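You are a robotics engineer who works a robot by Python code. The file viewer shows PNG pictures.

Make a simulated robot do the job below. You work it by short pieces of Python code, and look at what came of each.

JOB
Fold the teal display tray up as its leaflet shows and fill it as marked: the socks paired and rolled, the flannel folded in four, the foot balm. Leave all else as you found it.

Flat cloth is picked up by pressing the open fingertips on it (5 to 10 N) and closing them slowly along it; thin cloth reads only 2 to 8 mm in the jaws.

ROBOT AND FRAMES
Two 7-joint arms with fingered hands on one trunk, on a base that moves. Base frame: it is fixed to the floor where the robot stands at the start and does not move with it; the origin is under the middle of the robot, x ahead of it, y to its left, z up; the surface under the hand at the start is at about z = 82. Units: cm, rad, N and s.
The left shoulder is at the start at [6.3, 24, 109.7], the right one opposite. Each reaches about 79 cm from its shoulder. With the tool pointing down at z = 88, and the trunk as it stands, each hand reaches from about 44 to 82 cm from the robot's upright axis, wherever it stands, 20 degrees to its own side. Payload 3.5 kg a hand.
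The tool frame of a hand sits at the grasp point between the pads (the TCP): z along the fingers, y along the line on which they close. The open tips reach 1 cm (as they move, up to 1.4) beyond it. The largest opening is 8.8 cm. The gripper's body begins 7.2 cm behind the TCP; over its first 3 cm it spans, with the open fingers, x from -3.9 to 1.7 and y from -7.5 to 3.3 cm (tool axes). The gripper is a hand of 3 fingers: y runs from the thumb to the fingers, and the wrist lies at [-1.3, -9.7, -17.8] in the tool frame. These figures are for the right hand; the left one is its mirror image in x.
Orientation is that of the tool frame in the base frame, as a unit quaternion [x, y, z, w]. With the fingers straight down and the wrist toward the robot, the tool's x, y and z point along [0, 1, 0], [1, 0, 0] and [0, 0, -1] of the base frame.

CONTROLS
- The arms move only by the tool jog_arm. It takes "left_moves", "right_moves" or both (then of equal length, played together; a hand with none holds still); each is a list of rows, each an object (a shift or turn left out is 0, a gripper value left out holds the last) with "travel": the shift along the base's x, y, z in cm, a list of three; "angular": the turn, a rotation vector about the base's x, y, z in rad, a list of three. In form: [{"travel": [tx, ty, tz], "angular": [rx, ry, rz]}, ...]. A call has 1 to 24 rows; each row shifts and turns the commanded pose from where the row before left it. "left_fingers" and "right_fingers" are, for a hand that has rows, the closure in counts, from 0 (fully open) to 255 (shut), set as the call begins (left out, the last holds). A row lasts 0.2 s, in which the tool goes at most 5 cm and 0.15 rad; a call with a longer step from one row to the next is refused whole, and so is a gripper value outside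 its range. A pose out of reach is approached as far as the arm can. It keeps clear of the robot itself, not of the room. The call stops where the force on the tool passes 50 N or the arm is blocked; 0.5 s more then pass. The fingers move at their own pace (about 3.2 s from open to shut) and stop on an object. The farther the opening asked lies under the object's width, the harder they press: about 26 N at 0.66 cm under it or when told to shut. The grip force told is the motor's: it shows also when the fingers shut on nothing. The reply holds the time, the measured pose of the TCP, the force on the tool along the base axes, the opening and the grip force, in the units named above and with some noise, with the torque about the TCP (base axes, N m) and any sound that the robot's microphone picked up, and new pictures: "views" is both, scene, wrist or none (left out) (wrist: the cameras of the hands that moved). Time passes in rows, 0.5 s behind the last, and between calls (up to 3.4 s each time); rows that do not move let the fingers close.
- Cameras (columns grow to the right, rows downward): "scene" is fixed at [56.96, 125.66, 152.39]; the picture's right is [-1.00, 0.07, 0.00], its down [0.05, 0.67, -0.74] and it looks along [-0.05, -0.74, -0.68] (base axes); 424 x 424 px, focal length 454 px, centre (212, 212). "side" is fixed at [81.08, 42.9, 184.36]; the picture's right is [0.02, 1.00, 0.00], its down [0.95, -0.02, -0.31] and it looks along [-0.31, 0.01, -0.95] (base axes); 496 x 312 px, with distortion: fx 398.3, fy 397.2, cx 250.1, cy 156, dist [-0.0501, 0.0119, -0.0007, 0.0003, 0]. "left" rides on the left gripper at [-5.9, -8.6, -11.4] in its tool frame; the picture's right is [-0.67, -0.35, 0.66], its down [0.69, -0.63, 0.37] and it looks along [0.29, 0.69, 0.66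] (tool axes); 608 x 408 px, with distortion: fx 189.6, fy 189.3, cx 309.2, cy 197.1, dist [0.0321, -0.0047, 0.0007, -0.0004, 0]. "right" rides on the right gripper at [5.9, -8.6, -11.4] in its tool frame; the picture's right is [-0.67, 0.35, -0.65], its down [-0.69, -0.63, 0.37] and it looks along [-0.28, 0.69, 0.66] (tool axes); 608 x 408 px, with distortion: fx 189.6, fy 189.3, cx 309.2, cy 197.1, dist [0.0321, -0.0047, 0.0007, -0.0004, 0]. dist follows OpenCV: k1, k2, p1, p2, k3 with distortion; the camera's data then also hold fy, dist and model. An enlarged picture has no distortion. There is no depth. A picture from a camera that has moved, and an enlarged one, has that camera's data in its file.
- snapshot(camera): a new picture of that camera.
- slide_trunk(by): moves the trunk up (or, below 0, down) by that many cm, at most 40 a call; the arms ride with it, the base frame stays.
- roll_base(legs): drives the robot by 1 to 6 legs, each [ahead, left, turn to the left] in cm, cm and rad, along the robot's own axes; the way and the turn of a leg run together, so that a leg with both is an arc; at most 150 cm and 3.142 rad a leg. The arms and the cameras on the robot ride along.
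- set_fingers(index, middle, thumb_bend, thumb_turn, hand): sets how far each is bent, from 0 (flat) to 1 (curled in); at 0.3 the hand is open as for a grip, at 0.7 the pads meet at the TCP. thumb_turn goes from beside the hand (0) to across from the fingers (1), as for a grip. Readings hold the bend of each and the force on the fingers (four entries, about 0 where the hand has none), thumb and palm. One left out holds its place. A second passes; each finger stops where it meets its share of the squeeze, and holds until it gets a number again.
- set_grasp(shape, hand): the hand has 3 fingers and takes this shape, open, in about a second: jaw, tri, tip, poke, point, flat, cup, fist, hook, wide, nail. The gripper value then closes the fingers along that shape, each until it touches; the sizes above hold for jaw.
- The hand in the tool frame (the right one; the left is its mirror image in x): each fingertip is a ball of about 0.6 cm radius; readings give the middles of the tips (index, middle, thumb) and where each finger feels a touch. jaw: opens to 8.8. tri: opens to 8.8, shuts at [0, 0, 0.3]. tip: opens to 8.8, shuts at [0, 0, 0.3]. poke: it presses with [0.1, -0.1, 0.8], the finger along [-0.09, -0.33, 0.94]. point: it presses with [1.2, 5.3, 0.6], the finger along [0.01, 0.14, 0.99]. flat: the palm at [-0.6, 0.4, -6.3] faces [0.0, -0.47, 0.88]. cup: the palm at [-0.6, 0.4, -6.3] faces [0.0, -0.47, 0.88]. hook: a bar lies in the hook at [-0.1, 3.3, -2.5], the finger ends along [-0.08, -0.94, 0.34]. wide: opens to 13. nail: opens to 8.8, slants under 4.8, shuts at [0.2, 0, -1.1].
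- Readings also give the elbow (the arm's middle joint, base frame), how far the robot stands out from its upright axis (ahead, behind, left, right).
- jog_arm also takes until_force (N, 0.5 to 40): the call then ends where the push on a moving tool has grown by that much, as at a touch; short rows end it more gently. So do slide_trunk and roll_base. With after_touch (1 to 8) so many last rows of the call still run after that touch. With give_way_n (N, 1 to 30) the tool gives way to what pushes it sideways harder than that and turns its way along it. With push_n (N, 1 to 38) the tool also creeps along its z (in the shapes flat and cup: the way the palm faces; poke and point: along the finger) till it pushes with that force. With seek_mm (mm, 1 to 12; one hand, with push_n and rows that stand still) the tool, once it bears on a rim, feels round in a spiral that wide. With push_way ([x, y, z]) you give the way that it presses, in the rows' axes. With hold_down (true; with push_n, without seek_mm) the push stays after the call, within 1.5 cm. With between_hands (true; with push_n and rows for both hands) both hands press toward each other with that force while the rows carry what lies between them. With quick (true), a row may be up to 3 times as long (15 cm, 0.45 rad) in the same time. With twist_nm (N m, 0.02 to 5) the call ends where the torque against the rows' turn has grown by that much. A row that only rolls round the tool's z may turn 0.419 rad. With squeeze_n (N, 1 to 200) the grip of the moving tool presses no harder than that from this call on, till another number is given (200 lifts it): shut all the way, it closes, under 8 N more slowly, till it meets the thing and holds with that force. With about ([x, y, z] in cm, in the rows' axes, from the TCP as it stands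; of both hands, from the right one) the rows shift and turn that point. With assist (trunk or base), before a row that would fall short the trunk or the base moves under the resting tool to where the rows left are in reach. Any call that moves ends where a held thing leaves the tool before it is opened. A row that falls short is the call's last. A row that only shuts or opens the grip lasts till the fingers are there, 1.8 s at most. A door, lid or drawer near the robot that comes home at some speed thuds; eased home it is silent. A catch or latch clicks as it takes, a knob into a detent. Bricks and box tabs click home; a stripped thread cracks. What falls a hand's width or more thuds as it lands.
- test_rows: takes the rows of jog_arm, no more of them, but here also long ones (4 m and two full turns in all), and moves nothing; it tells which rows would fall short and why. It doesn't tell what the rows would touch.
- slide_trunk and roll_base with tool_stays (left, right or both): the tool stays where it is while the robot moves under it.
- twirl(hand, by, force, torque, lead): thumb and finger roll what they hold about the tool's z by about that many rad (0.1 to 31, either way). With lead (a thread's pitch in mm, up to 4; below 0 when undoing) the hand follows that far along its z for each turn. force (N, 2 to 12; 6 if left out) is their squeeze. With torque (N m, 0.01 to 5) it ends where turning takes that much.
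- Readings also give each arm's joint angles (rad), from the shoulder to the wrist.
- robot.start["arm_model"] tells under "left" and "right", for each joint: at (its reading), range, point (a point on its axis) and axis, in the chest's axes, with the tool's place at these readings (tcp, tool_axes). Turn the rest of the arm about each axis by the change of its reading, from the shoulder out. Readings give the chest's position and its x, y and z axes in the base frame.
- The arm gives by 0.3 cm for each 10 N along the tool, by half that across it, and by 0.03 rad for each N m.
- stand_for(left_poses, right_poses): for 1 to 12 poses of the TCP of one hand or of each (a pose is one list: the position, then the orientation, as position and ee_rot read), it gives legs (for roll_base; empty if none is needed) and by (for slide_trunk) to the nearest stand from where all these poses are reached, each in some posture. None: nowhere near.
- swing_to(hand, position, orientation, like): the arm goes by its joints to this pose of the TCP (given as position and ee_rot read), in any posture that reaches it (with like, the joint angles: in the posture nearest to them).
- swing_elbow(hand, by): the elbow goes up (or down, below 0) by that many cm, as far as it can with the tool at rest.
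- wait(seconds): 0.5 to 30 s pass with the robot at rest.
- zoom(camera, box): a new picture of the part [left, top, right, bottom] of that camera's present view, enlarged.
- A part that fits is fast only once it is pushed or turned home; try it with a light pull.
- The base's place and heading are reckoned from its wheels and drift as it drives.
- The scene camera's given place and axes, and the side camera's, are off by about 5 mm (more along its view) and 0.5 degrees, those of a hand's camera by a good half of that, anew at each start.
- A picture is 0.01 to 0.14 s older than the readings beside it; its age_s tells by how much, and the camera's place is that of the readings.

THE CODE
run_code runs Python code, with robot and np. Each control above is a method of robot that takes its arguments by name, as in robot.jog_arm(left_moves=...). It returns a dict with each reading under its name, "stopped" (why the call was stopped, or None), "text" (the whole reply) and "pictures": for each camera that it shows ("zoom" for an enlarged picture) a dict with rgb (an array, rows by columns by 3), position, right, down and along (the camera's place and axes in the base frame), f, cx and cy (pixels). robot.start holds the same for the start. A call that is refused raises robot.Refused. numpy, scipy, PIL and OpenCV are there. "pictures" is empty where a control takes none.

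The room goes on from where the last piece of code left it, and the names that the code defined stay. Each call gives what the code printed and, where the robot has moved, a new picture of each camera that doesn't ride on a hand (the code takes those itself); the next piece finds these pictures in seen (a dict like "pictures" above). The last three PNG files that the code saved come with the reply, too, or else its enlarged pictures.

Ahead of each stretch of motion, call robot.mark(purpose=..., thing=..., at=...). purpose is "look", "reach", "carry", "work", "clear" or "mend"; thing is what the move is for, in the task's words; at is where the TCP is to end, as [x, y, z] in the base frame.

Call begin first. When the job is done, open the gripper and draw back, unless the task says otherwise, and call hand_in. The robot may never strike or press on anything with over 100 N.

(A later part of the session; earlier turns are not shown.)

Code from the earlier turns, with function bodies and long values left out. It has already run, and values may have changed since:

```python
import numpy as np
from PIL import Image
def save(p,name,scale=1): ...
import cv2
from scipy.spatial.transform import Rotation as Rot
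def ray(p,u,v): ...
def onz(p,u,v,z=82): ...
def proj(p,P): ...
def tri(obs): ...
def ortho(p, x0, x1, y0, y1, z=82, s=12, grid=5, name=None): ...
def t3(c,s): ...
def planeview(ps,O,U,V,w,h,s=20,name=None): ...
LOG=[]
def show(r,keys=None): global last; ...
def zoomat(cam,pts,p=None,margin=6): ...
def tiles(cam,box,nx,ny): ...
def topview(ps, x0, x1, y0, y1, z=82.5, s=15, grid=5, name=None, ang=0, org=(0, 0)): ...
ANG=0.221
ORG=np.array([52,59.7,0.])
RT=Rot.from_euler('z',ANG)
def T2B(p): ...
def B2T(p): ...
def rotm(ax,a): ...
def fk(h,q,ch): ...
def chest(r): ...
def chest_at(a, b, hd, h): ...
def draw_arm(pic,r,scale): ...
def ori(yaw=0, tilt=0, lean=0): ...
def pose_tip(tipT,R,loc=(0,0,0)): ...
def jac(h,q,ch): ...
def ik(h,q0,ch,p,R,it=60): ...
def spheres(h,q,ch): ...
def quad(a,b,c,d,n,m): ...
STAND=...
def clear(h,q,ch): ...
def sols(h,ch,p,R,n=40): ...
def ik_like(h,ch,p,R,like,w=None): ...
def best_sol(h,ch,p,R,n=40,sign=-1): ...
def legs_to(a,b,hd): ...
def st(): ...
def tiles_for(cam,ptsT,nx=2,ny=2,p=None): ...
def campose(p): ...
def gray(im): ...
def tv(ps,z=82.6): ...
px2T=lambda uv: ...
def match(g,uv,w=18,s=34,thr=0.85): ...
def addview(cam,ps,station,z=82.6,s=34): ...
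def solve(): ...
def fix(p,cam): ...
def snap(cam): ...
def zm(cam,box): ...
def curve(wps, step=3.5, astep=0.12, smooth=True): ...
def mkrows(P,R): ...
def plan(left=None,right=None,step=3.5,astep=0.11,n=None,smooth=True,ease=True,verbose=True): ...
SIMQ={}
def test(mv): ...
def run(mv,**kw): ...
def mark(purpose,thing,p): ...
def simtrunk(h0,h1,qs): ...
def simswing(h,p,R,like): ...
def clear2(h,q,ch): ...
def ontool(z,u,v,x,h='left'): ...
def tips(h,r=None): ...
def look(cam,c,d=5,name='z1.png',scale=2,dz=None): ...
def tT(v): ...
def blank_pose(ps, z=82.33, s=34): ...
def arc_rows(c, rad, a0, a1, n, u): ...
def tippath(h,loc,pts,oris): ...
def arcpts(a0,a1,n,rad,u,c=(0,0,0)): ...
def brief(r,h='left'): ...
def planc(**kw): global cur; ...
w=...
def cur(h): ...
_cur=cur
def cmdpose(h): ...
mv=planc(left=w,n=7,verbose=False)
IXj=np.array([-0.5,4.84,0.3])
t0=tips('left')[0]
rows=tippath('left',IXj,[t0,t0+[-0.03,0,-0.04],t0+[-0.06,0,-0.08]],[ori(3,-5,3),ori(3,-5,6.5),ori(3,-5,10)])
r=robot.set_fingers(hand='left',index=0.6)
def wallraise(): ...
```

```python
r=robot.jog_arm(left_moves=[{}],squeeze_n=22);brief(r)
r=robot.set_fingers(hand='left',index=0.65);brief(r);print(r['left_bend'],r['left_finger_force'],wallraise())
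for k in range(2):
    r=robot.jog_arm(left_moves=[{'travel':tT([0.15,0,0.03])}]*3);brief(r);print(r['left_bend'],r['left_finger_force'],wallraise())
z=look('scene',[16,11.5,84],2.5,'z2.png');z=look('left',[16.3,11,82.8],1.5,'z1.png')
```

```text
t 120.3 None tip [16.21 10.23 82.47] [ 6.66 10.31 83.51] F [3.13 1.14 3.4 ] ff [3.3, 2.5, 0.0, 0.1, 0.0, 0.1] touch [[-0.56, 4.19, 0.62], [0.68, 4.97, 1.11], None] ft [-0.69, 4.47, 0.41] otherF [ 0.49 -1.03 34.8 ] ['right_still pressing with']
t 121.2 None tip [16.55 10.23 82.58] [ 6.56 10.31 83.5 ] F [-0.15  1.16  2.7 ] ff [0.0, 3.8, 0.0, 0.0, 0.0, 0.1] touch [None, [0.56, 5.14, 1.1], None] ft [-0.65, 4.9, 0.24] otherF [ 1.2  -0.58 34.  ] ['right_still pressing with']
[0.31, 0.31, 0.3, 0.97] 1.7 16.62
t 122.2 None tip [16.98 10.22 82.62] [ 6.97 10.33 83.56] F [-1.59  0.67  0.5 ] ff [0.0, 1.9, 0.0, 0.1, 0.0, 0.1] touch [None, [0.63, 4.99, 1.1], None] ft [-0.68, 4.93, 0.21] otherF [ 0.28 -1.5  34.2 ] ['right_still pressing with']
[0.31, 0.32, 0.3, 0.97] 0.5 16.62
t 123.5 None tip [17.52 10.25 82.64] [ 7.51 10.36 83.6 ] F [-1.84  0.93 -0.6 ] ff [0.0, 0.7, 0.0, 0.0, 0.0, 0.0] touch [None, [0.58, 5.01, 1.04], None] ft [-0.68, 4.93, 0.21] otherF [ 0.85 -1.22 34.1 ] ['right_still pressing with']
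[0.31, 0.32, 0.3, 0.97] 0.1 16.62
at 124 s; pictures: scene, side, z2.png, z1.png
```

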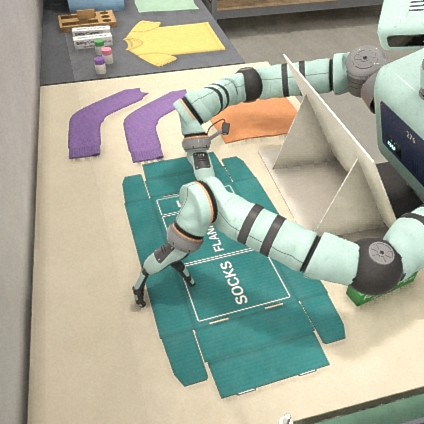

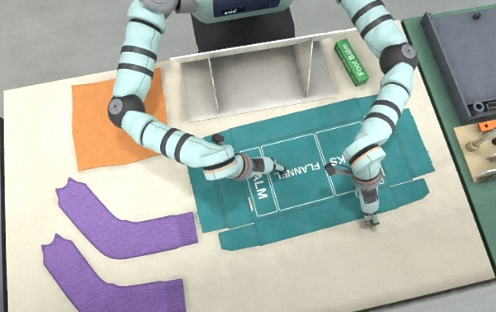

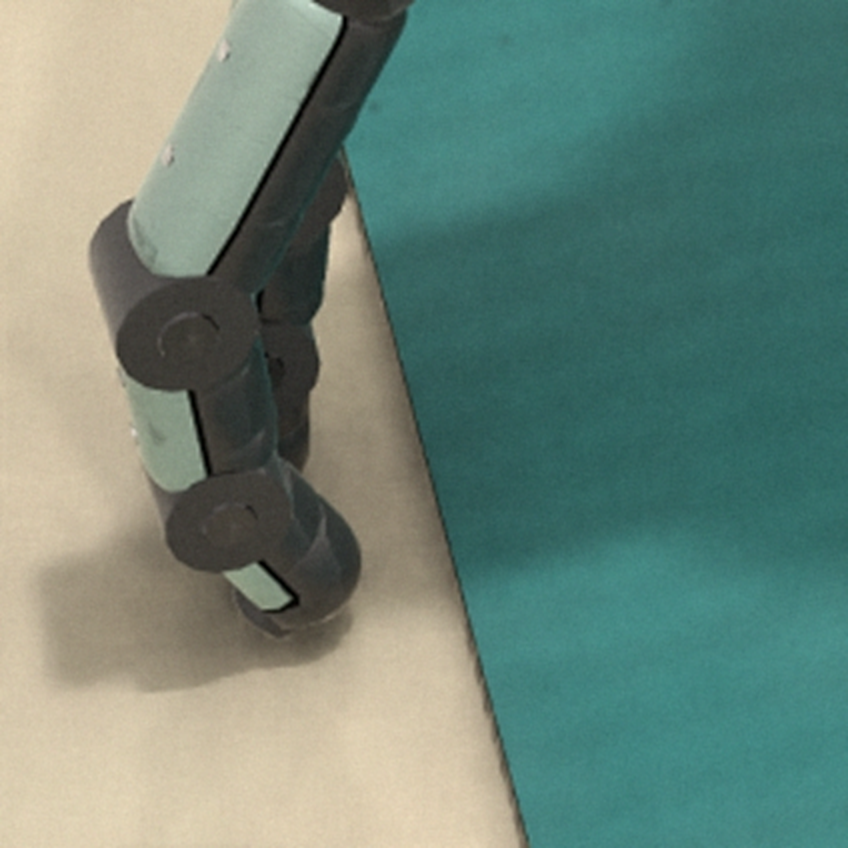

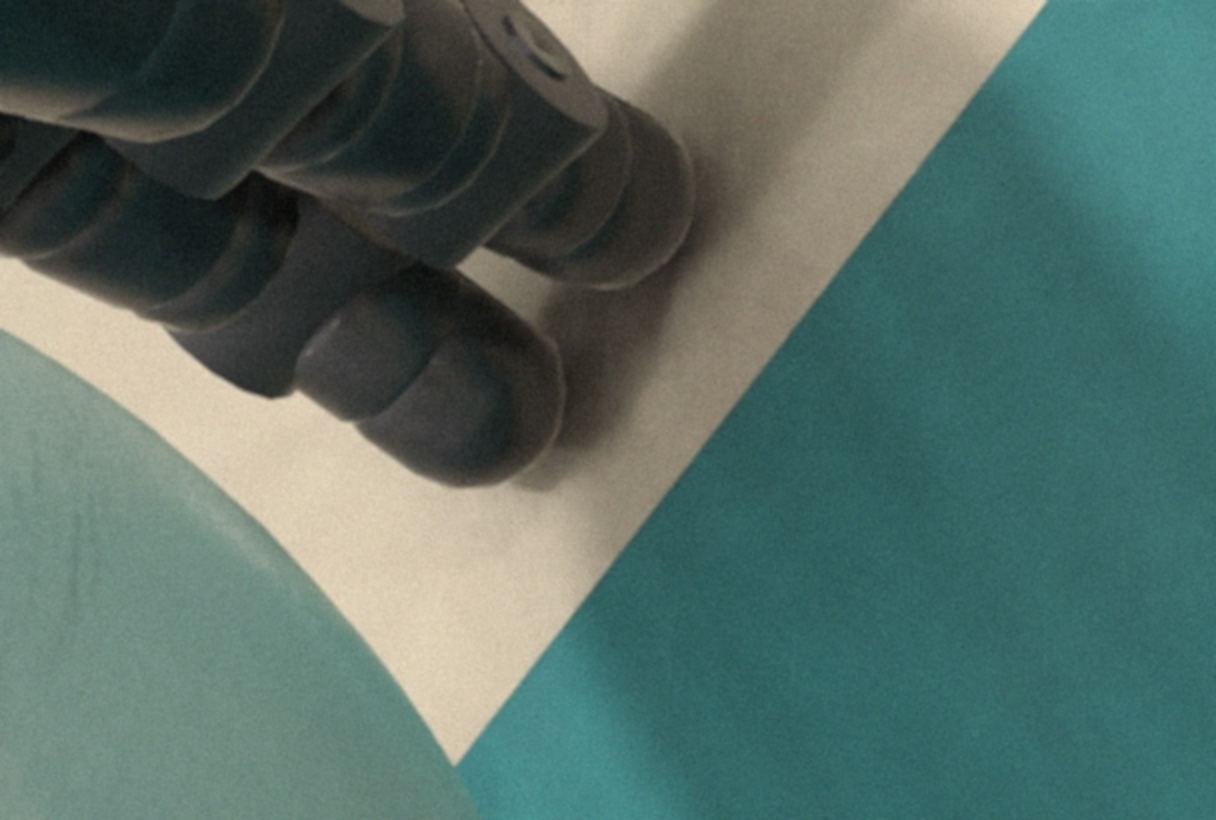

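```python
for r in LOG:
    if r['t']<28: continue
    p=np.array(r['left_position']);R=Rot.from_quat(r['left_ee_rot']).as_matrix()
    tc=r.get('left_touch') or []
    print(r['t'],r['left_shape'],'bend',r['left_bend'][:2],'tip',tips('left',r)[0],'F',RT.inv().apply(r['left_ft_force']),'ff',r['left_finger forces'][:2],[(i,B2T(p+R@np.array(c))) for i,c in enumerate(tc) if c])
```

```text
28.2 nail bend [0.59, 0.93] tip [17.98 14.19 83.29] F [-0.76 -0.65 -0.3 ] ff [0.1, 0.1] []
29.7 nail bend [0.59, 0.93] tip [17.89 14.17 82.73] F [-0.89 -0.31  0.4 ] ff [0.0, 0.0] []
32.2 nail bend [0.58, 0.93] tip [16.88 14.25 82.73] F [ 3.93 -1.19  4.5 ] ff [5.8, 0.1] [(0, array([16.53, 13.95, 82.15]))]
37.5 nail bend [0.58, 0.93] tip [16.51 14.29 83.66] F [ 0.99  0.29 -2.3 ] ff [0.0, 0.1] []
44.0 nail bend [0.58, 0.93] tip [16.41 14.35 83.68] F [ 1.19 -0.17 -2.2 ] ff [0.0, 0.1] []
45.3 nail bend [0.58, 0.93] tip [17.56 13.99 82.8 ] F [-0.13  0.34  0.1 ] ff [0.0, 0.0] []
47.7 nail bend [0.58, 0.93] tip [16.7  13.92 82.63] F [ 4.6  -0.52  2.2 ] ff [3.9, 0.1] [(0, array([16.5 , 13.75, 82.18]))]
52.2 nail bend [0.6, 0.93] tip [15.65 13.78 84.23] F [ 1.56 -1.27 -2.6 ] ff [0.0, 0.0] []
63.3 nail bend [0.6, 0.93] tip [17.11 13.88 82.69] F [ 0.33 -1.71 -0.9 ] ff [0.0, 0.0] []
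65.0 nail bend [0.57, 0.93] tip [16.53 14.08 82.61] F [ 5.63 -0.96  2.6 ] ff [7.0, 0.0] [(0, array([16.4 , 13.87, 82.21]))]
68.0 nail bend [0.59, 0.93] tip [14.78 14.09 85.  ] F [ 2.26  0.93 -3.8 ] ff [0.0, 0.1] []
73.0 nail bend [0.59, 0.93] tip [14.7  14.15 84.99] F [ 1.88  0.6  -3.9 ] ff [0.1, 0.1] []
75.5 nail bend [0.31, 0.93] tip [17.12 10.48 82.89] F [ 1.72 -0.08 -1.3 ] ff [0.1, 0.0] []
77.9 nail bend [0.29, 0.93] tip [16.77 10.58 82.43] F [ 3.91 -0.37  0.4 ] ff [2.3, 0.0] [(0, array([16.72, 10.54, 82.07]))]
80.3 nail bend [0.31, 0.93] tip [15.63 10.61 83.19] F [ 1.68  0.65 -3.2 ] ff [0.0, 0.0] []
84.9 nail bend [0.3, 0.93] tip [17.21 10.57 82.53] F [ 1.51 -1.06  0.6 ] ff [0.9, 0.1] [(0, array([17.2 , 10.47, 82.02]))]
86.0 nail bend [0.3, 0.93] tip [17.26 10.48 82.52] F [ 0.32 -0.38  2.9 ] ff [3.3, 0.1] [(0, array([17.35, 10.48, 82.08]))]
88.0 nail bend [0.33, 0.93] tip [16.49 10.47 82.51] F [ 4.43 -0.79  4.1 ] ff [5.4, 0.0] [(0, array([16.93, 10.26, 81.96]))]
88.9 nail bend [0.38, 0.93] tip [15.52 10.61 82.8 ] F [4.22 0.08 0.6 ] ff [4.3, 0.0] [(0, array([15.66, 10.46, 82.3 ]))]
89.9 nail bend [0.36, 0.93] tip [15.59 10.63 82.77] F [ 4.91  1.77 -3.8 ] ff [4.4, 0.1] [(0, array([15.86, 10.29, 82.27]))]
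90.8 nail bend [0.39, 0.93] tip [14.94 10.58 83.37] F [ 0.71  1.79 -3.4 ] ff [0.0, 0.1] []
94.7 nail bend [0.3, 0.93] tip [15.92 11.   85.51] F [-0.84  0.8  -2.7 ] ff [0.1, 0.0] []
95.6 jaw bend [0.3, 0.34] tip [15.9  10.54 85.57] F [-0.72  0.88 -2.8 ] ff [0.1, 0.0] []
96.9 jaw bend [0.4, 0.4] tip [16.71 10.59 83.59] F [-1.58  1.18 -0.8 ] ff [0.0, 0.0] []
100.0 jaw bend [0.4, 0.4] tip [16.49 10.55 82.68] F [ 5.81 -0.59 23.5 ] ff [0.0, 3.6] [(1, array([16.53, 11.72, 82.1 ])), (2, array([ 8.14, 10.59, 82.29]))]
102.0 jaw bend [0.43, 0.42] tip [16.11 10.47 82.73] F [ 3.11  0.63 23.8 ] ff [3.1, 2.8] [(0, array([15.91, 10.49, 82.22])), (1, array([16.11, 11.75, 82.1 ])), (2, array([ 8.11, 10.62, 82.26]))]
104.7 jaw bend [0.43, 0.42] tip [16.1  10.47 82.73] F [ 2.93  0.26 23.  ] ff [2.9, 2.4] [(0, array([15.93, 10.51, 82.3 ])), (1, array([16.05, 11.75, 82.18])), (2, array([ 8.18, 10.61, 82.24]))]
109.7 jaw bend [0.31, 0.29] tip [16.82 10.45 82.55] F [1.77 1.96 5.2 ] ff [0.2, 6.3] [(1, array([17.37, 11.7 , 81.95]))]
111.0 jaw bend [0.31, 0.3] tip [16.87 10.42 82.65] F [2.73 1.64 3.2 ] ff [0.0, 5.1] [(1, array([17.09, 11.49, 82.02]))]
113.2 jaw bend [0.31, 0.3] tip [16.59 10.5  82.64] F [1.2  0.34 1.1 ] ff [0.1, 1.9] [(1, array([16.91, 11.62, 82.07]))]
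115.2 jaw bend [0.31, 0.31] tip [16.51 10.42 82.54] F [-0.4  0.5  2. ] ff [0.4, 2.5] [(0, array([16.44, 10.49, 82.02])), (1, array([16.66, 11.59, 81.97]))]
116.1 fingers bend [0.33, 0.31] tip [16.34 10.24 82.61] F [1.28 2.07 3.  ] ff [2.2, 2.2] [(0, array([16.05, 10.4 , 82.17])), (1, array([16.65, 11.64, 82.07]))]
120.3 fingers bend [0.33, 0.32] tip [16.21 10.23 82.47] F [3.13 1.14 3.4 ] ff [3.3, 2.5] [(0, array([15.91, 10.38, 82.3 ])), (1, array([16.6 , 11.72, 81.99]))]
121.2 fingers bend [0.31, 0.31] tip [16.55 10.23 82.58] F [-0.15  1.16  2.7 ] ff [0.0, 3.8] [(1, array([16.68, 11.58, 81.94]))]
122.2 fingers bend [0.31, 0.32] tip [16.98 10.22 82.62] F [-1.59  0.67  0.5 ] ff [0.0, 1.9] [(1, array([16.92, 11.67, 81.98]))]
123.5 fingers bend [0.31, 0.32] tip [17.52 10.25 82.64] F [-1.84  0.93 -0.6 ] ff [0.0, 0.7] [(1, array([17.49, 11.64, 82.05]))]
at 124 s; pictures: none, as the robot has not moved
```

```python
IXn=np.array([-0.05,2.72,-1.12])
w=[pose_tip([13.2,13,85.6],ori(0,-12,3))]
mark('mend','teal display tray',w[-1][0])
r=robot.jog_arm(**plan(left=w,n=4,verbose=False));brief(r)
r=robot.set_grasp(shape='nail',hand='left');brief(r)
w=[pose_tip([17.0,14,85.8],ori(0,-17),IXn),pose_tip([17.0,14,84.6],ori(0,-18),IXn),pose_tip([16.9,14,82.72],ori(0,-18),IXn)]
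mv=plan(left=w,n=12);print(clear2('left',SIMQ['left'],chest(last)))
r=robot.jog_arm(**mv,left_fingers=135,squeeze_n=200);brief(r)
r=robot.jog_arm(left_moves=[{}]*5,push_n=3);brief(r);print(wallraise())
mark('work','teal display tray',cur('left')[0]+tT([-0.8,0,0]))
def touchT(h='left'):
    p,R,_=cur(h);return [(i,B2T(p+R@np.array(c))) for i,c in enumerate(last.get(h+'_touch') or []) if c]
for k in range(6):
    r=robot.jog_arm(left_moves=[{'travel':tT([-0.3 if k==0 else -0.18,0,0])}]);brief(r);wr=wallraise();print('   edge',wr,touchT())
    if r['left_finger forces'][0]>10 or wr>16.85:break
z=look('left',[16.3,14,82.8],1.2,'z1.png');print(blank_pose(tiles('side',[230,110,400,230],2,2)))
```

```text
t 125.9 None tip [17.96 12.28 84.35] [ 8.16 12.93 86.53] F [-0.74 -1.47 -2.6 ] ff [0.0, 0.1, 0.0, 0.0, 0.0, 0.0] touch None ft [-0.68, 4.93, 0.21] otherF [-1.8  -0.72 35.3 ] ['right_still pressing with']
t 126.9 None tip [17.98 12.91 84.32] [ 8.16 12.92 86.47] F [-0.55 -1.52 -2.6 ] ff [0.1, 0.1, 0.0, 0.0, 0.0, 0.0] touch None ft [-0.06, 4.94, 0.22] otherF [-1.78 -0.62 35.3 ] ['right_still pressing with']
 sim left 12 rows; worst (1.6, 'upper', 'stand', 8) margin 0.63 err 0.02 q [ 1.7   0.66 -0.86  0.68  1.62 -1.7   0.89] elb [-17.37  22.82  99.37]
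(1.7, 'upper')
t 129.9 None tip [16.79 14.15 82.81] [11.78 14.06 84.52] F [ 0.55  0.18 -0.9 ] ff [0.0, 0.0, 0.1, 0.0, 0.1, 0.0] touch None ft [0.04, 2.54, -1.16] otherF [-2.12 -0.75 34.9 ] ['right_still pressing with']
t 131.1 None tip [16.78 13.95 82.61] [11.73 14.02 84.38] F [1.  0.8 3.3] ff [4.4, 0.0, 0.1, 0.0, 0.0, 0.0] touch [[-0.33, 3.13, -0.6], None, None] ft [-0.13, 2.6, -1.09] otherF [-1.63 -0.86 34.6 ] ['right_still pressing with']
16.62
t 131.9 None tip [16.49 14.02 82.63] [11.4  13.96 84.49] F [ 3.4  -0.36  3.8 ] ff [5.5, 0.0, 0.0, 0.0, 0.0, 0.0] touch [[-0.3, 2.97, -0.58], None, None] ft [0.01, 2.67, -1.0] otherF [-1.42  0.52 34.8 ] ['right_still pressing with']
   edge 16.62 [(0, array([16.65, 13.71, 82.14]))]
t 132.6 None tip [16.32 14.05 82.57] [11.22 13.98 84.44] F [ 2.92 -0.25  2.1 ] ff [3.9, 0.0, 0.0, 0.1, 0.0, 0.0] touch [[-0.3, 3.08, -0.61], None, None] ft [0.01, 2.67, -1.0] otherF [-1.89 -0.19 34.7 ] ['right_still pressing with']
   edge 16.64 [(0, array([16.58, 13.74, 82.08]))]
t 133.6 None tip [16.29 14.04 82.69] [11.09 13.98 84.44] F [ 4.26 -0.65  3.  ] ff [6.0, 0.1, 0.0, 0.0, 0.1, 0.0] touch [[-0.26, 3.06, -0.62], None, None] ft [0.0, 2.73, -1.13] otherF [-1.76  0.39 34.6 ] ['right_still pressing with']
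   edge 16.64 [(0, array([16.45, 13.77, 82.1 ]))]
t 134.5 None tip [16.1  13.99 82.63] [10.93 13.98 84.45] F [7.46 0.37 2.1 ] ff [7.9, 0.0, 0.1, 0.0, 0.0, 0.1] touch [[0.04, 2.84, -0.56], None, None] ft [-0.04, 2.73, -1.06] otherF [-1.87 -1.02 35.4 ] ['right_still pressing with']
   edge 16.62 [(0, array([16.05, 14.07, 82.12]))]
t 135.4 None tip [16.17 14.08 82.72] [10.81 13.99 84.5 ] F [11.67  0.86  2.7 ] ff [11.3, 0.0, 0.0, 0.1, 0.0, 0.1] touch [[0.04, 2.73, -0.63], None, None] ft [0.02, 2.89, -1.16] otherF [-2.45 -0.88 35.5 ] ['right_still pressing with']
   edge 16.62 [(0, array([15.85, 14.1 , 82.27]))]
(array([-0.49,  0.19]), np.float64(1.3712268512108465), 35, np.float64(0.04351632387686477))
at 137 s; pictures: scene, side, z1.png
```

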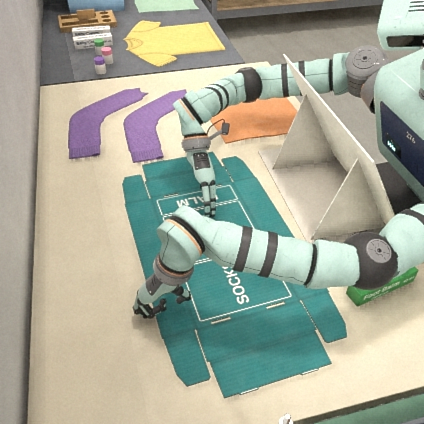

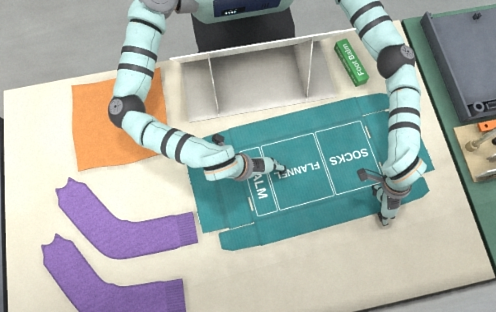

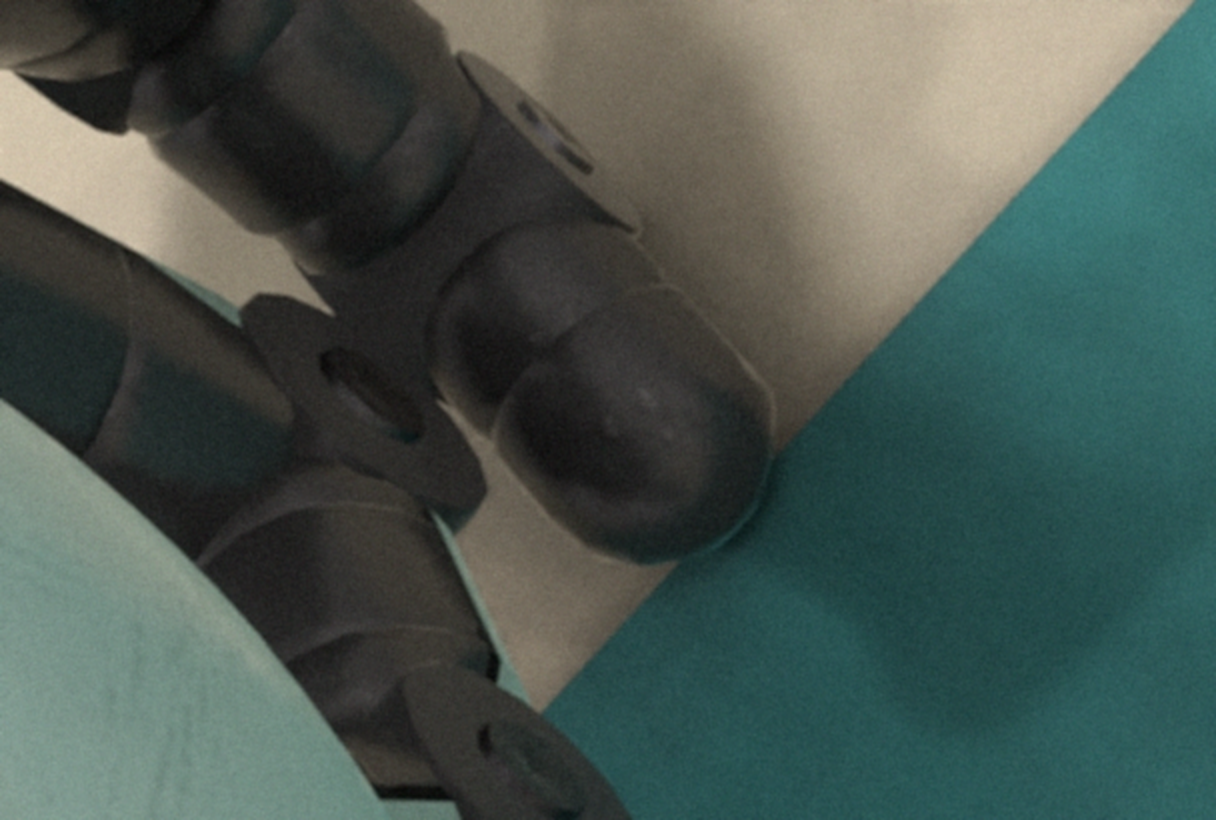

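```python
def wallh(): 
    x=wallraise();return round(11.83*(1-(16.62+8.3)/(x+8.3)),2)
mark('work','teal display tray',cur('left')[0]+tT([-0.4,0,1.5]))
for k in range(5):
    r=robot.jog_arm(left_moves=[{'travel':tT([-0.04-0.015*k,0,0.28])}]);brief(r);wh=wallh();print('   edge h',wh,touchT())
    if r['left_finger forces'][0]<3:break
z=look('left',[16,14,83.5],1.5,'z1.png')
```

```text
t 137.6 None tip [15.73 14.19 82.62] [10.76 14.14 84.49] F [11.57  2.22 -3.1 ] ff [9.4, 0.0, 0.0, 0.0, 0.0, 0.0] touch [[0.15, 2.4, -0.51], None, None] ft [-0.03, 2.56, -0.98] otherF [-5.21 -1.29 35.  ] ['right_still pressing with']
   edge h -0.03 [(0, array([15.43, 14.37, 82.22]))]
t 138.4 None tip [15.77 14.21 82.84] [10.71 14.14 84.73] F [10.19  2.02 -4.8 ] ff [8.6, 0.0, 0.0, 0.1, 0.0, 0.1] touch [[0.3, 2.33, -0.53], None, None] ft [-0.01, 2.65, -0.99] otherF [-5.46 -1.03 35.  ] ['right_still pressing with']
   edge h 0.16 [(0, array([15.32, 14.52, 82.5 ]))]
t 139.3 None tip [15.73 14.18 83.19] [10.6  14.1  84.98] F [ 9.82  2.2  -5.3 ] ff [8.6, 0.0, 0.0, 0.0, 0.0, 0.1] touch [[0.21, 2.45, -0.56], None, None] ft [0.0, 2.68, -1.12] otherF [-6.46 -1.83 36.7 ] ['right_still pressing with']
   edge h 0.34 [(0, array([15.33, 14.39, 82.73]))]
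t 140.2 None tip [15.7  14.09 83.4 ] [10.54 14.11 85.22] F [ 9.69  1.62 -6.2 ] ff [8.2, 0.0, 0.1, 0.0, 0.0, 0.0] touch [[0.02, 2.52, -0.55], None, None] ft [-0.1, 2.72, -1.1] otherF [-6.74 -1.25 36.7 ] ['right_still pressing with']
   edge h 0.49 [(0, array([15.34, 14.21, 82.94]))]
t 141.1 None tip [14.88 13.95 84.11] [10.18 14.01 85.59] F [ 2.03 -0.56 -2.9 ] ff [0.0, 0.0, 0.1, 0.1, 0.1, 0.1] touch None ft [-0.12, 2.18, -1.27] otherF [-5.39  0.19 35.  ] ['right_still pressing with']
   edge h 0.03 []
at 142 s; pictures: scene, side, z1.png
```

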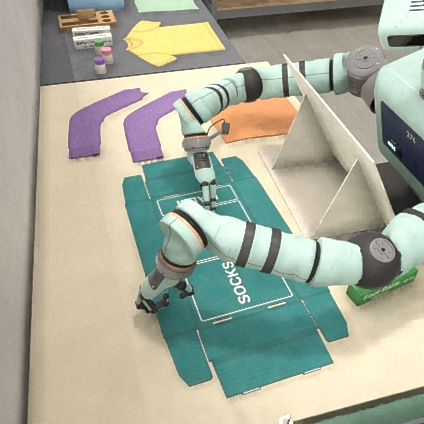

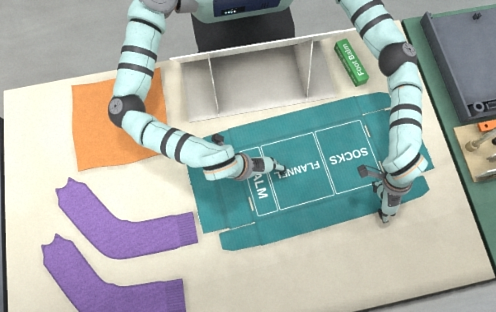

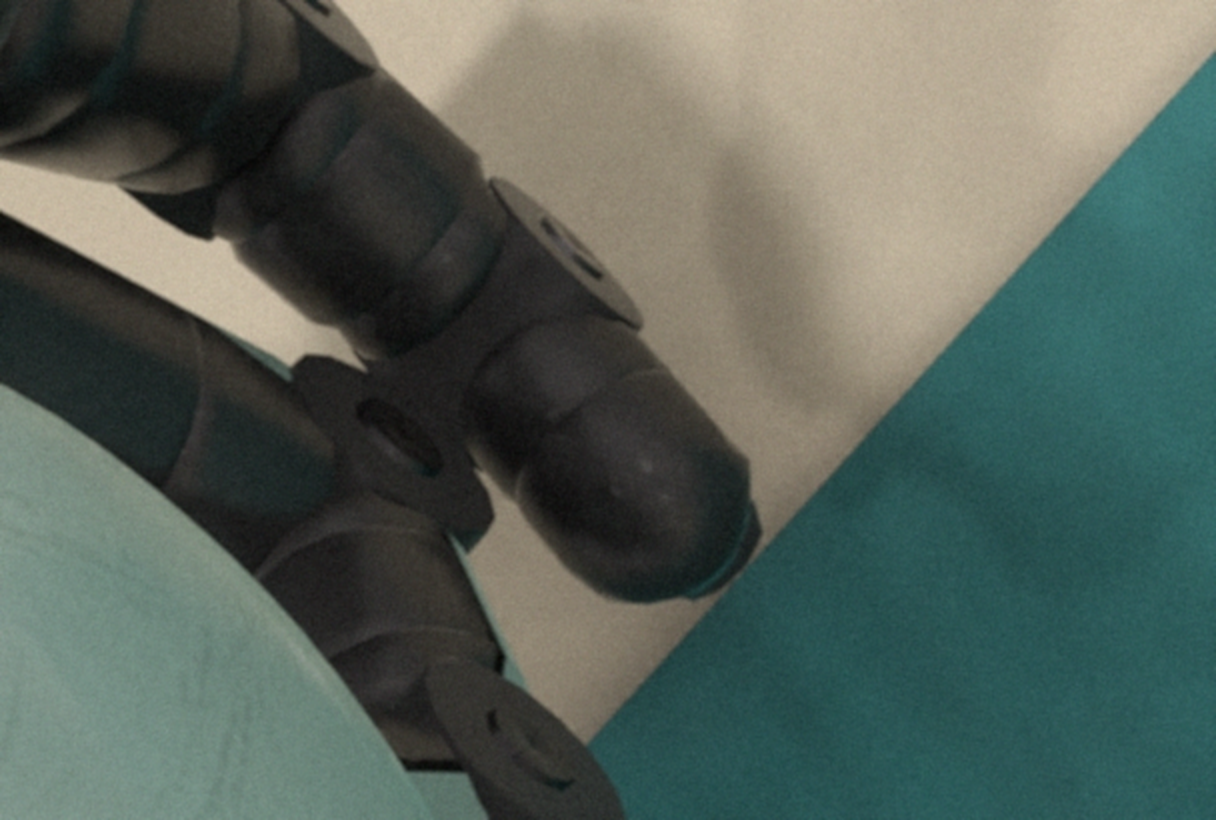

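```python
BP=blank_pose(tiles('side',[230,110,400,230],2,2));print(BP)
S=zm('side',[80,0,280,126]);im=cv2.resize(S['rgb'],None,fx=2.6,fy=2.6,interpolation=cv2.INTER_CUBIC)
Sp,N=spheres('right',cur('right')[2],chest(last));uv=(proj(S,Sp[:,:3])+.5)*2.6
for s,u in zip(Sp,uv): cv2.circle(im,(int(u[0]),int(u[1])),int(s[3]*S['f']*2.6/((s[:3]-S['position'])@S['along'])),(255,0,0),1)
for u in (proj(S,T2B(STAND[::7]))+.5)*2.6: cv2.circle(im,(int(u[0]),int(u[1])),1,(0,0,255),-1)
Image.fromarray(im).save('a.png')
ch=chest(last)
for tgt,o in [([3.5,-11.7,83],ori(82,2)),([3.5,-13,83],ori(82,2)),([1,-12.7,83],ori(84,2)),([1,-7,83],ori(90,22)),([3,-7,83],ori(85,25))]:
    q,e=ik('right',cur('right')[2],ch,*pose_tip(tgt,o));print(tgt,q,round(e,2),clear2('right',q,ch))
for tgt,o,loc in [([-7.8,29.9,82.7],ori(90,-17),IXn),([-7.8,29.9,82.7],ori(75,-17),IXn),([-7.8,29.9,82.7],ori(-90,3),(0,-2.66,-1.2)),([-11.2,27,82.7],ori(-20,3),(0,-2.66,-1.2)),([-10.6,10,82.7],ori(-25,3),(0,-2.66,-1.2))]:
    s=best_sol('left',ch,*pose_tip(tgt,o,loc),30);print(tgt,len(s),s[0] if s else None, clear2('left',s[0][2],ch) if s else '')
```

```text
(array([-0.66,  0.22]), np.float64(1.8616081120996562), 35, np.float64(0.03989284528120152))
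[3.5, -11.7, 83] [ 1.57  0.64 -0.82  1.12  2.13 -1.54 -0.33] 0.0 (0.7, 'upper')
[3.5, -13, 83] [ 1.55  0.67 -0.82  1.13  2.15 -1.55 -0.34] 0.0 (1.1, 'upper')
[1, -12.7, 83] [ 1.52  0.72 -0.82  1.28  2.15 -1.53 -0.29] 0.0 (1.9, 'upper')
[1, -7, 83] [ 1.4   0.58 -0.65  1.17  2.26 -1.42 -0.59] 0.0 (0.4, 'upper')
[3, -7, 83] [ 1.38  0.56 -0.62  1.13  2.21 -1.34 -0.62] 0.0 (0.2, 'upper')
[-7.8, 29.9, 82.7] 12 ((2.5, 'palm', 'table'), 0.11, array([ 1.15,  1.29, -0.6 ,  1.89,  2.45, -2.76, -2.75]), array([-29.64,  41.82,  96.91])) (10.8, 'upper')
[-7.8, 29.9, 82.7] 7 ((2.5, 'palm', 'table'), 0.16, array([-0.66,  2.4 ,  0.8 ,  1.83,  2.13, -1.49,  2.55]), array([-32.5 ,  37.59, 114.77])) (11.4, 'fore')
[-7.8, 29.9, 82.7] 6 ((2.6, 'palm', 'table'), 0.28, array([ 0.81,  1.29, -0.23,  1.55,  2.58, -1.88, -0.59]), array([-34.27,  44.03,  93.54])) (11.7, 'upper')
[-11.2, 27, 82.7] 11 ((2.6, 'palm', 'table'), 0.35, array([ 0.62,  1.83, -0.44,  2.17,  1.51, -0.77,  0.78]), array([-41.35,  46.58, 106.57])) (12.4, 'cam')
[-10.6, 10, 82.7] 7 ((2.2, 'cam', 'stand'), 0.26, array([ 1.06,  1.14, -0.6 ,  2.26,  1.39, -1.6 ,  1.29]), array([-28.74,  39.94,  92.23])) (2.2, 'cam')
at 145 s; pictures: a.png
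```

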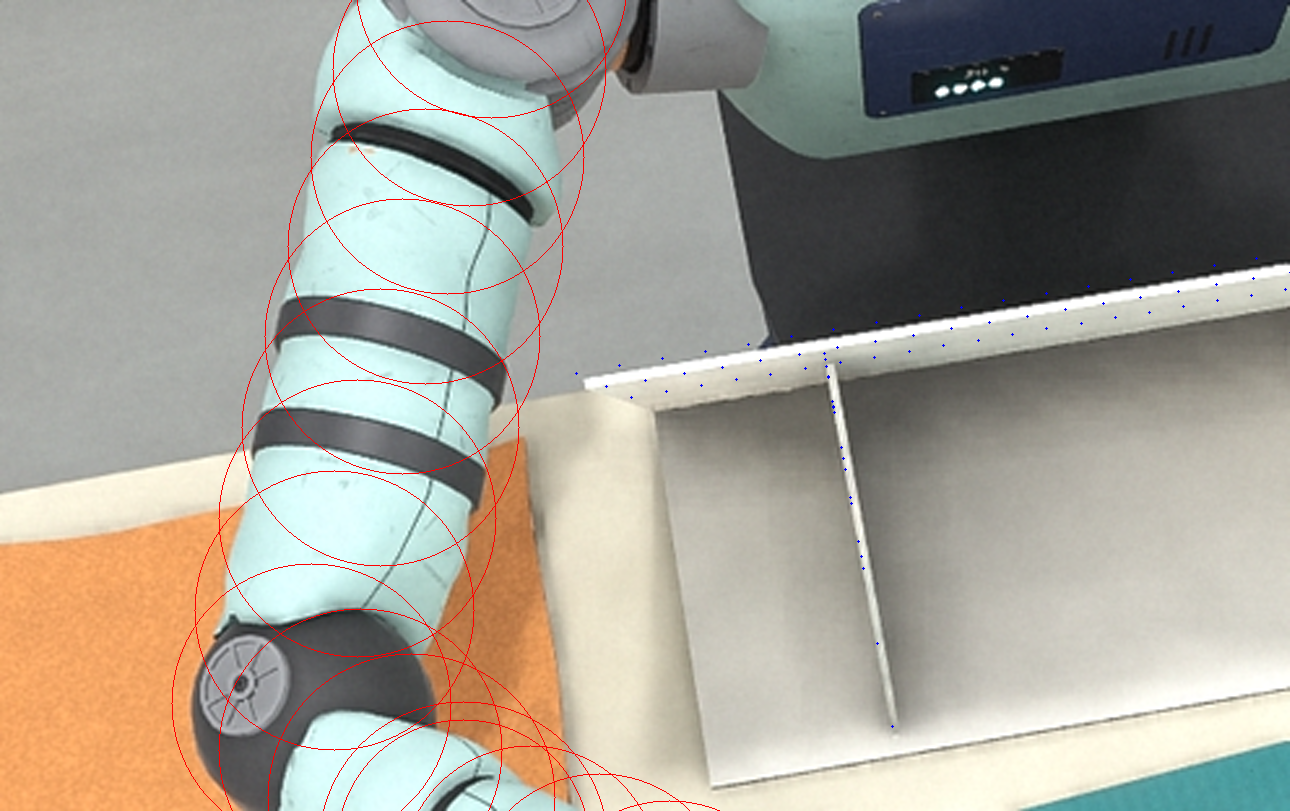

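```python
pc,Rc=cmdpose('right');pr,Rr,_=cur('right')
print(B2T(pc),B2T(pr))
Rz=Rot.from_euler('z',-3.5,degrees=True).as_matrix()
goal=pr+tT([1.5,0.5,-0.45])
wl=[pose_tip([17.5,22,85.5],ori(15,-17),IXn),pose_tip([17.3,27.8,85.0],ori(25,-17),IXn)]
mv=planc(left=wl,right=[(pr+tT([0.3,0.1,-0.45]),Rr),(goal,Rz@Rr)],n=7)
mark('mend','teal display tray',goal)
r=robot.jog_arm(**mv);brief(r);print(tips('right'),r['right_ft_force'],r['right_finger forces'])
BP=blank_pose(tiles('side',[230,110,400,230],2,2));print(BP)
L6t=tiles('left',[200,0,608,408],2,2)
topview(L6t,5,22,14,34,z=82.33,s=45,grid=1,ang=ANG,org=ORG,name='o2.png');
```

```text
[ -1.96 -12.61  81.99] [ -2.05 -12.62  83.04]
 sim left 7 rows; worst (3.1, 'upper', 'stand', 1) margin 0.49 err 0.01 q [ 1.72  0.78 -0.85  0.52  1.57 -1.72  1.07] elb [-18.18  26.12 101.39]
 sim right 7 rows; worst (2.5, 'upper', 'stand', 7) margin 0.74 err 0.00 q [ 1.49  0.75 -0.83  1.4   2.08 -1.48 -0.19] elb [-21.82 -41.32  94.48]
t 147.6 None tip [17.34 27.64 85.15] [12.65 25.52 86.75] F [ 1.58 -1.18 -2.9 ] ff [0.0, 0.0, 0.0, 0.0, 0.1, 0.0] touch None ft [-0.11, 2.64, -1.2] otherF [-7.16 -4.03 23.  ] []
[[ -0.26  -7.2   83.08]
 [  1.11  -7.61  82.99]
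 [ -1.43 -16.98  82.99]] [-6.1, -5.5, 23.0] [0.0, 15.9, 0.0, 0.1, 9.1, 0.0]
(array([-0.46,  0.26]), np.float64(1.746084973499049), 37, np.float64(0.03659770599808021))
at 149 s; pictures: scene, side, o2.png
```

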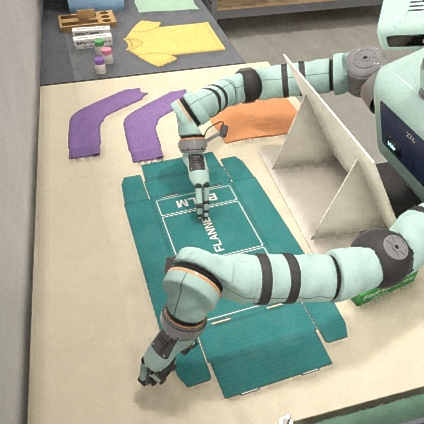

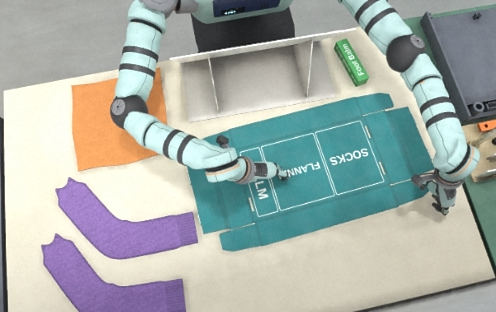

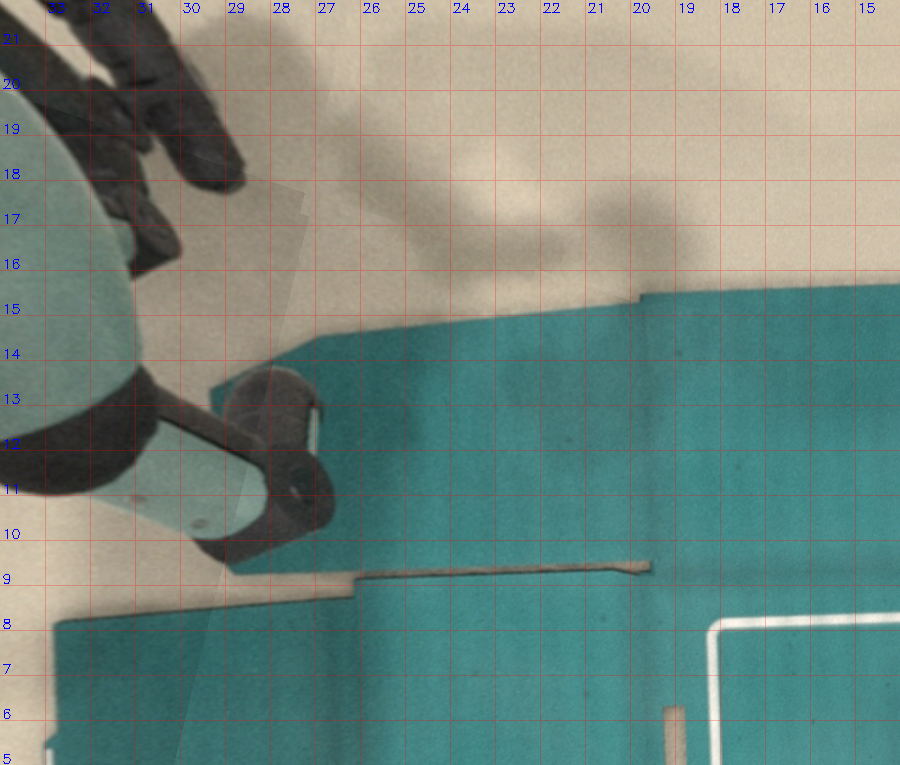

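```python
mark('work','teal display tray',cur('right')[0])
r=robot.jog_arm(right_moves=[{'travel':tT([-0.1,-0.05,-0.1])}]*3,push_n=33,hold_down=True);brief(r)
nE=np.array([np.cos(np.radians(26)),np.sin(np.radians(26)),0]);M0=np.array([13.95,28.1,0])
w=[pose_tip(M0+1.3*nE+[0,0,83.6],ori(26,-14),IXn),pose_tip(M0+0.85*nE+[0,0,82.75],ori(26,-14),IXn)]
mark('reach','teal display tray',w[-1][0])
mv=plan(left=w,n=4);mv['left_moves']+=[{}]
r=robot.jog_arm(**mv);brief(r)
r=robot.jog_arm(left_moves=[{}]*3,push_n=2);brief(r);print(touchT())
for k in range(5):
    r=robot.jog_arm(left_moves=[{'travel':tT(-nE*(0.42 if k==0 else 0.14))}]);brief(r);print(touchT())
    if RT.inv().apply(r['left_ft_force'])@nE>6.0 and r['left_finger forces'][0]>5:break
z=look('scene',[13,26,83],5,'z2.png');z=look('left',M0+[0,0,82.8],1.5,'z1.png')
```

```text
t 150.2 None tip [17.31 27.73 85.06] [12.63 25.61 86.68] F [ 1.66 -1.29 -2.7 ] ff [0.1, 0.1, 0.0, 0.0, 0.0, 0.0] touch None ft [-0.11, 2.64, -1.2] otherF [-0.83 -1.86 35.3 ] ['right_still pressing with']
 sim left 4 rows; worst (2.6, 'palm', 'table', 4) margin 0.65 err 0.01 q [ 1.53  0.95 -0.82  0.96  1.57 -1.74  1.31] elb [-20.86  32.23  98.23]
t 152.5 None tip [14.7  28.48 82.94] [10.   26.2  84.26] F [ 0.73  0.04 -2.7 ] ff [0.1, 0.0, 0.0, 0.1, 0.1, 0.0] touch None ft [-0.11, 2.64, -1.2] otherF [ 4.74  1.5  31.5 ] ['right_still pressing with']
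t 153.6 None tip [14.68 28.38 82.55] [10.   26.11 83.97] F [1.4 0.3 2.5] ff [4.7, 0.0, 0.1, 0.1, 0.0, 0.1] touch [[-0.35, 3.06, -0.58], None, None] ft [-0.1, 2.64, -1.08] otherF [ 5.79  3.41 32.4 ] ['right_still pressing with']
[(0, array([15.05, 28.28, 81.97]))]
t 154.4 None tip [14.32 28.35 82.63] [ 9.56 25.98 84.03] F [4.3  0.88 4.4 ] ff [7.1, 0.0, 0.1, 0.0, 0.0, 0.1] touch [[-0.37, 2.56, -0.35], None, None] ft [-0.04, 2.74, -1.1] otherF [ 6.15  4.56 33.8 ] ['right_still pressing with']
[(0, array([14.15, 27.9 , 81.94]))]
t 155.2 None tip [14.24 28.44 82.59] [ 9.46 25.91 84.05] F [5.55 2.34 5.  ] ff [8.8, 0.1, 0.0, 0.0, 0.1, 0.1] touch [[-0.34, 2.51, -0.44], None, None] ft [0.09, 2.85, -1.07] otherF [ 5.59  3.46 33.3 ] ['right_still pressing with']
[(0, array([14.  , 27.85, 82.06]))]
at 156 s; pictures: scene, side, z2.png, z1.png
```

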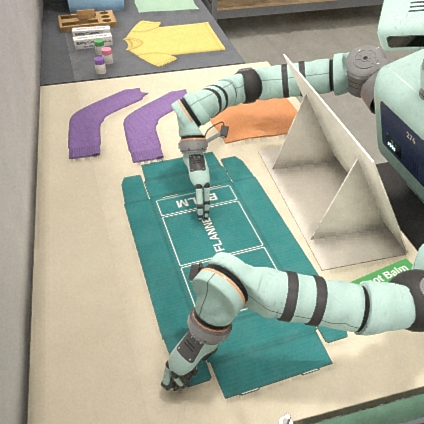

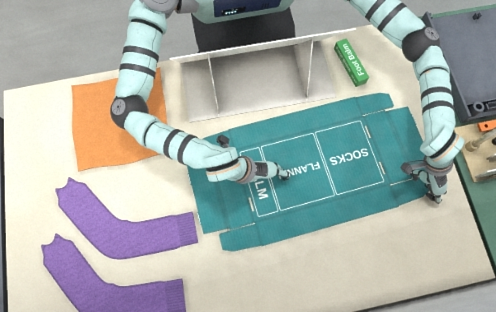

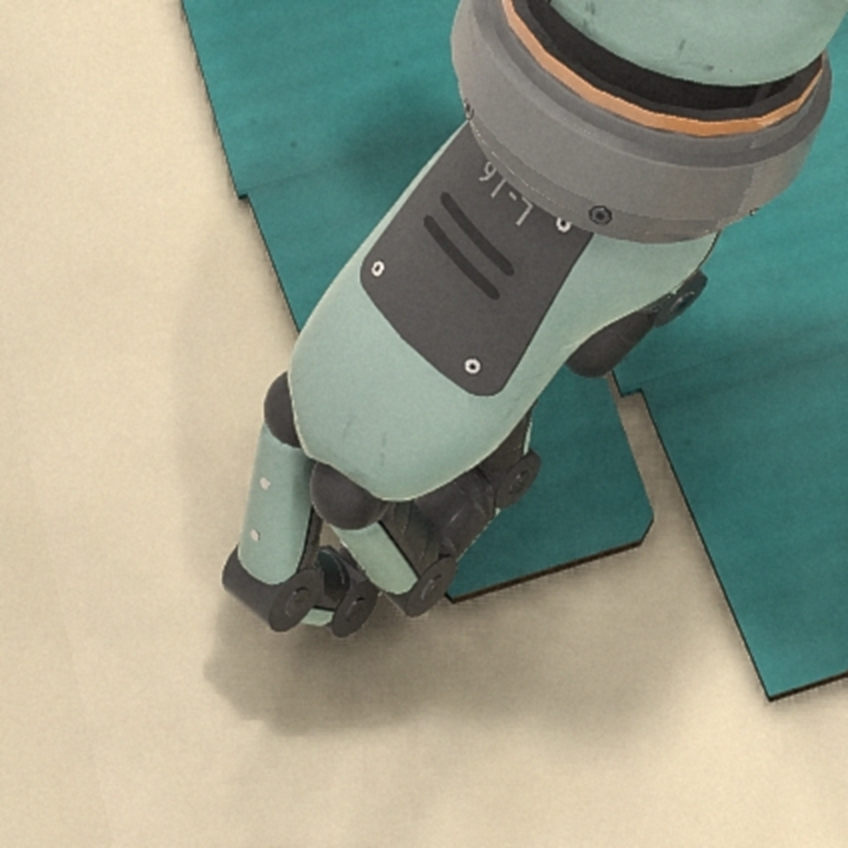

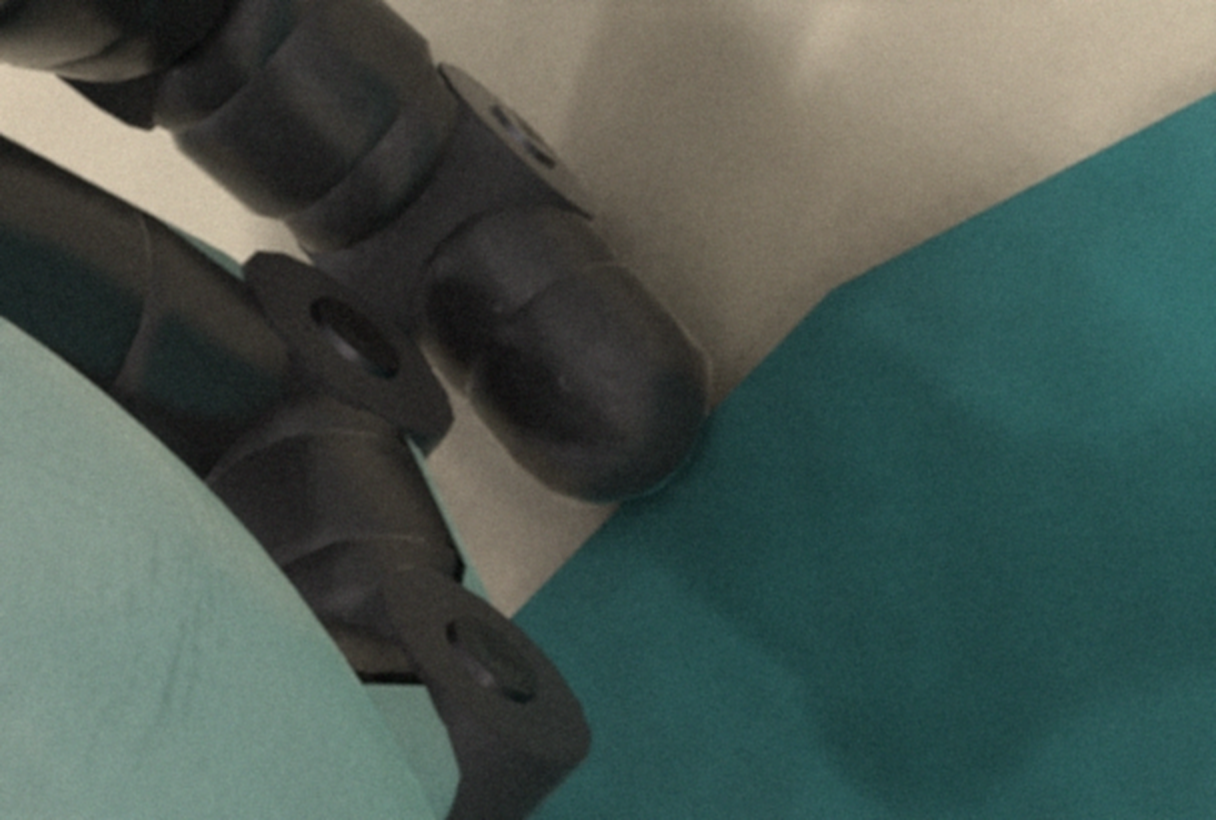

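```python
def hinge_pts(tip0,C,ax,angs):
    ax=np.array(ax,float)/np.linalg.norm(ax)
    return [np.array(C)+Rot.from_rotvec(ax*np.radians(a)).apply(np.array(tip0)-C) for a in angs]
def hinge_ori(R0,ax,angs):
    ax=RT.apply(np.array(ax,float)/np.linalg.norm(ax));return [Rot.from_rotvec(ax*np.radians(a)).as_matrix()@R0 for a in angs]
axE=[1,0.03,0];CE=np.array([12.5,19.55,82.2]);tip0=tips('left')[0];R0=cur('left')[1];nail0=tip0-0.35*nE-[0,0,0.5]
NL=R0.T@(T2B(nail0)-cur('left')[0])
q,e=ik('left',cur('left')[2],chest(last),*pose_tip(hinge_pts(nail0,CE,axE,[28])[0],hinge_ori(R0,axE,[18])[0],NL));print(q,e,clear2('left',q,chest(last)))
mark('work','teal display tray',cur('left')[0]+tT([0,-2,4]))
drift=0
for k,(a0,a1) in enumerate([(0,8),(8,18),(18,28)]):
    angs=np.linspace(a0,a1,6);P=np.array(hinge_pts(nail0,CE,axE,angs))-np.linspace(0,0.06+drift,6)[:,None]*nE
    rows=tippath('left',NL,P,hinge_ori(R0,axE,angs*0.65))
    if k==0: rows=[{'travel':tT(-0.05*nE+[0,0,0.2])}]+rows
    r=robot.jog_arm(left_moves=rows);brief(r);print(touchT())
    f=r['left_finger forces'][0]
    if f<0.8:break
    drift=np.clip((4.5-f)*0.04,-0.06,0.15)
z=look('scene',[13,26,84],6,'z2.png');z=look('left',[14,27,86],3,'z1.png')
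```

```text
[ 1.64  0.91 -0.96  1.06  1.47 -2.    1.5 ] 0.0005891138264008977 (5.8, 'upper')
t 157.7 None tip [14.01 28.18 83.69] [ 9.36 25.64 84.95] F [ 1.97  1.92 -3.8 ] ff [3.5, 0.1, 0.0, 0.0, 0.0, 0.0] touch [[0.3, 2.49, -0.5], None, None] ft [0.02, 2.7, -1.07] otherF [ 4.39  4.04 33.3 ] ['right_still pressing with']
[(0, array([13.58, 28.33, 83.2 ]))]
t 159.2 None tip [13.84 27.55 85.21] [ 9.27 25.03 86.13] F [ 0.01  1.43 -2.3 ] ff [0.1, 0.1, 0.1, 0.0, 0.0, 0.0] touch None ft [-0.09, 2.55, -1.11] otherF [ 3.69  4.09 32.8 ] ['right_still pressing with']
[]
at 160 s; pictures: scene, side, z2.png, z1.png
```

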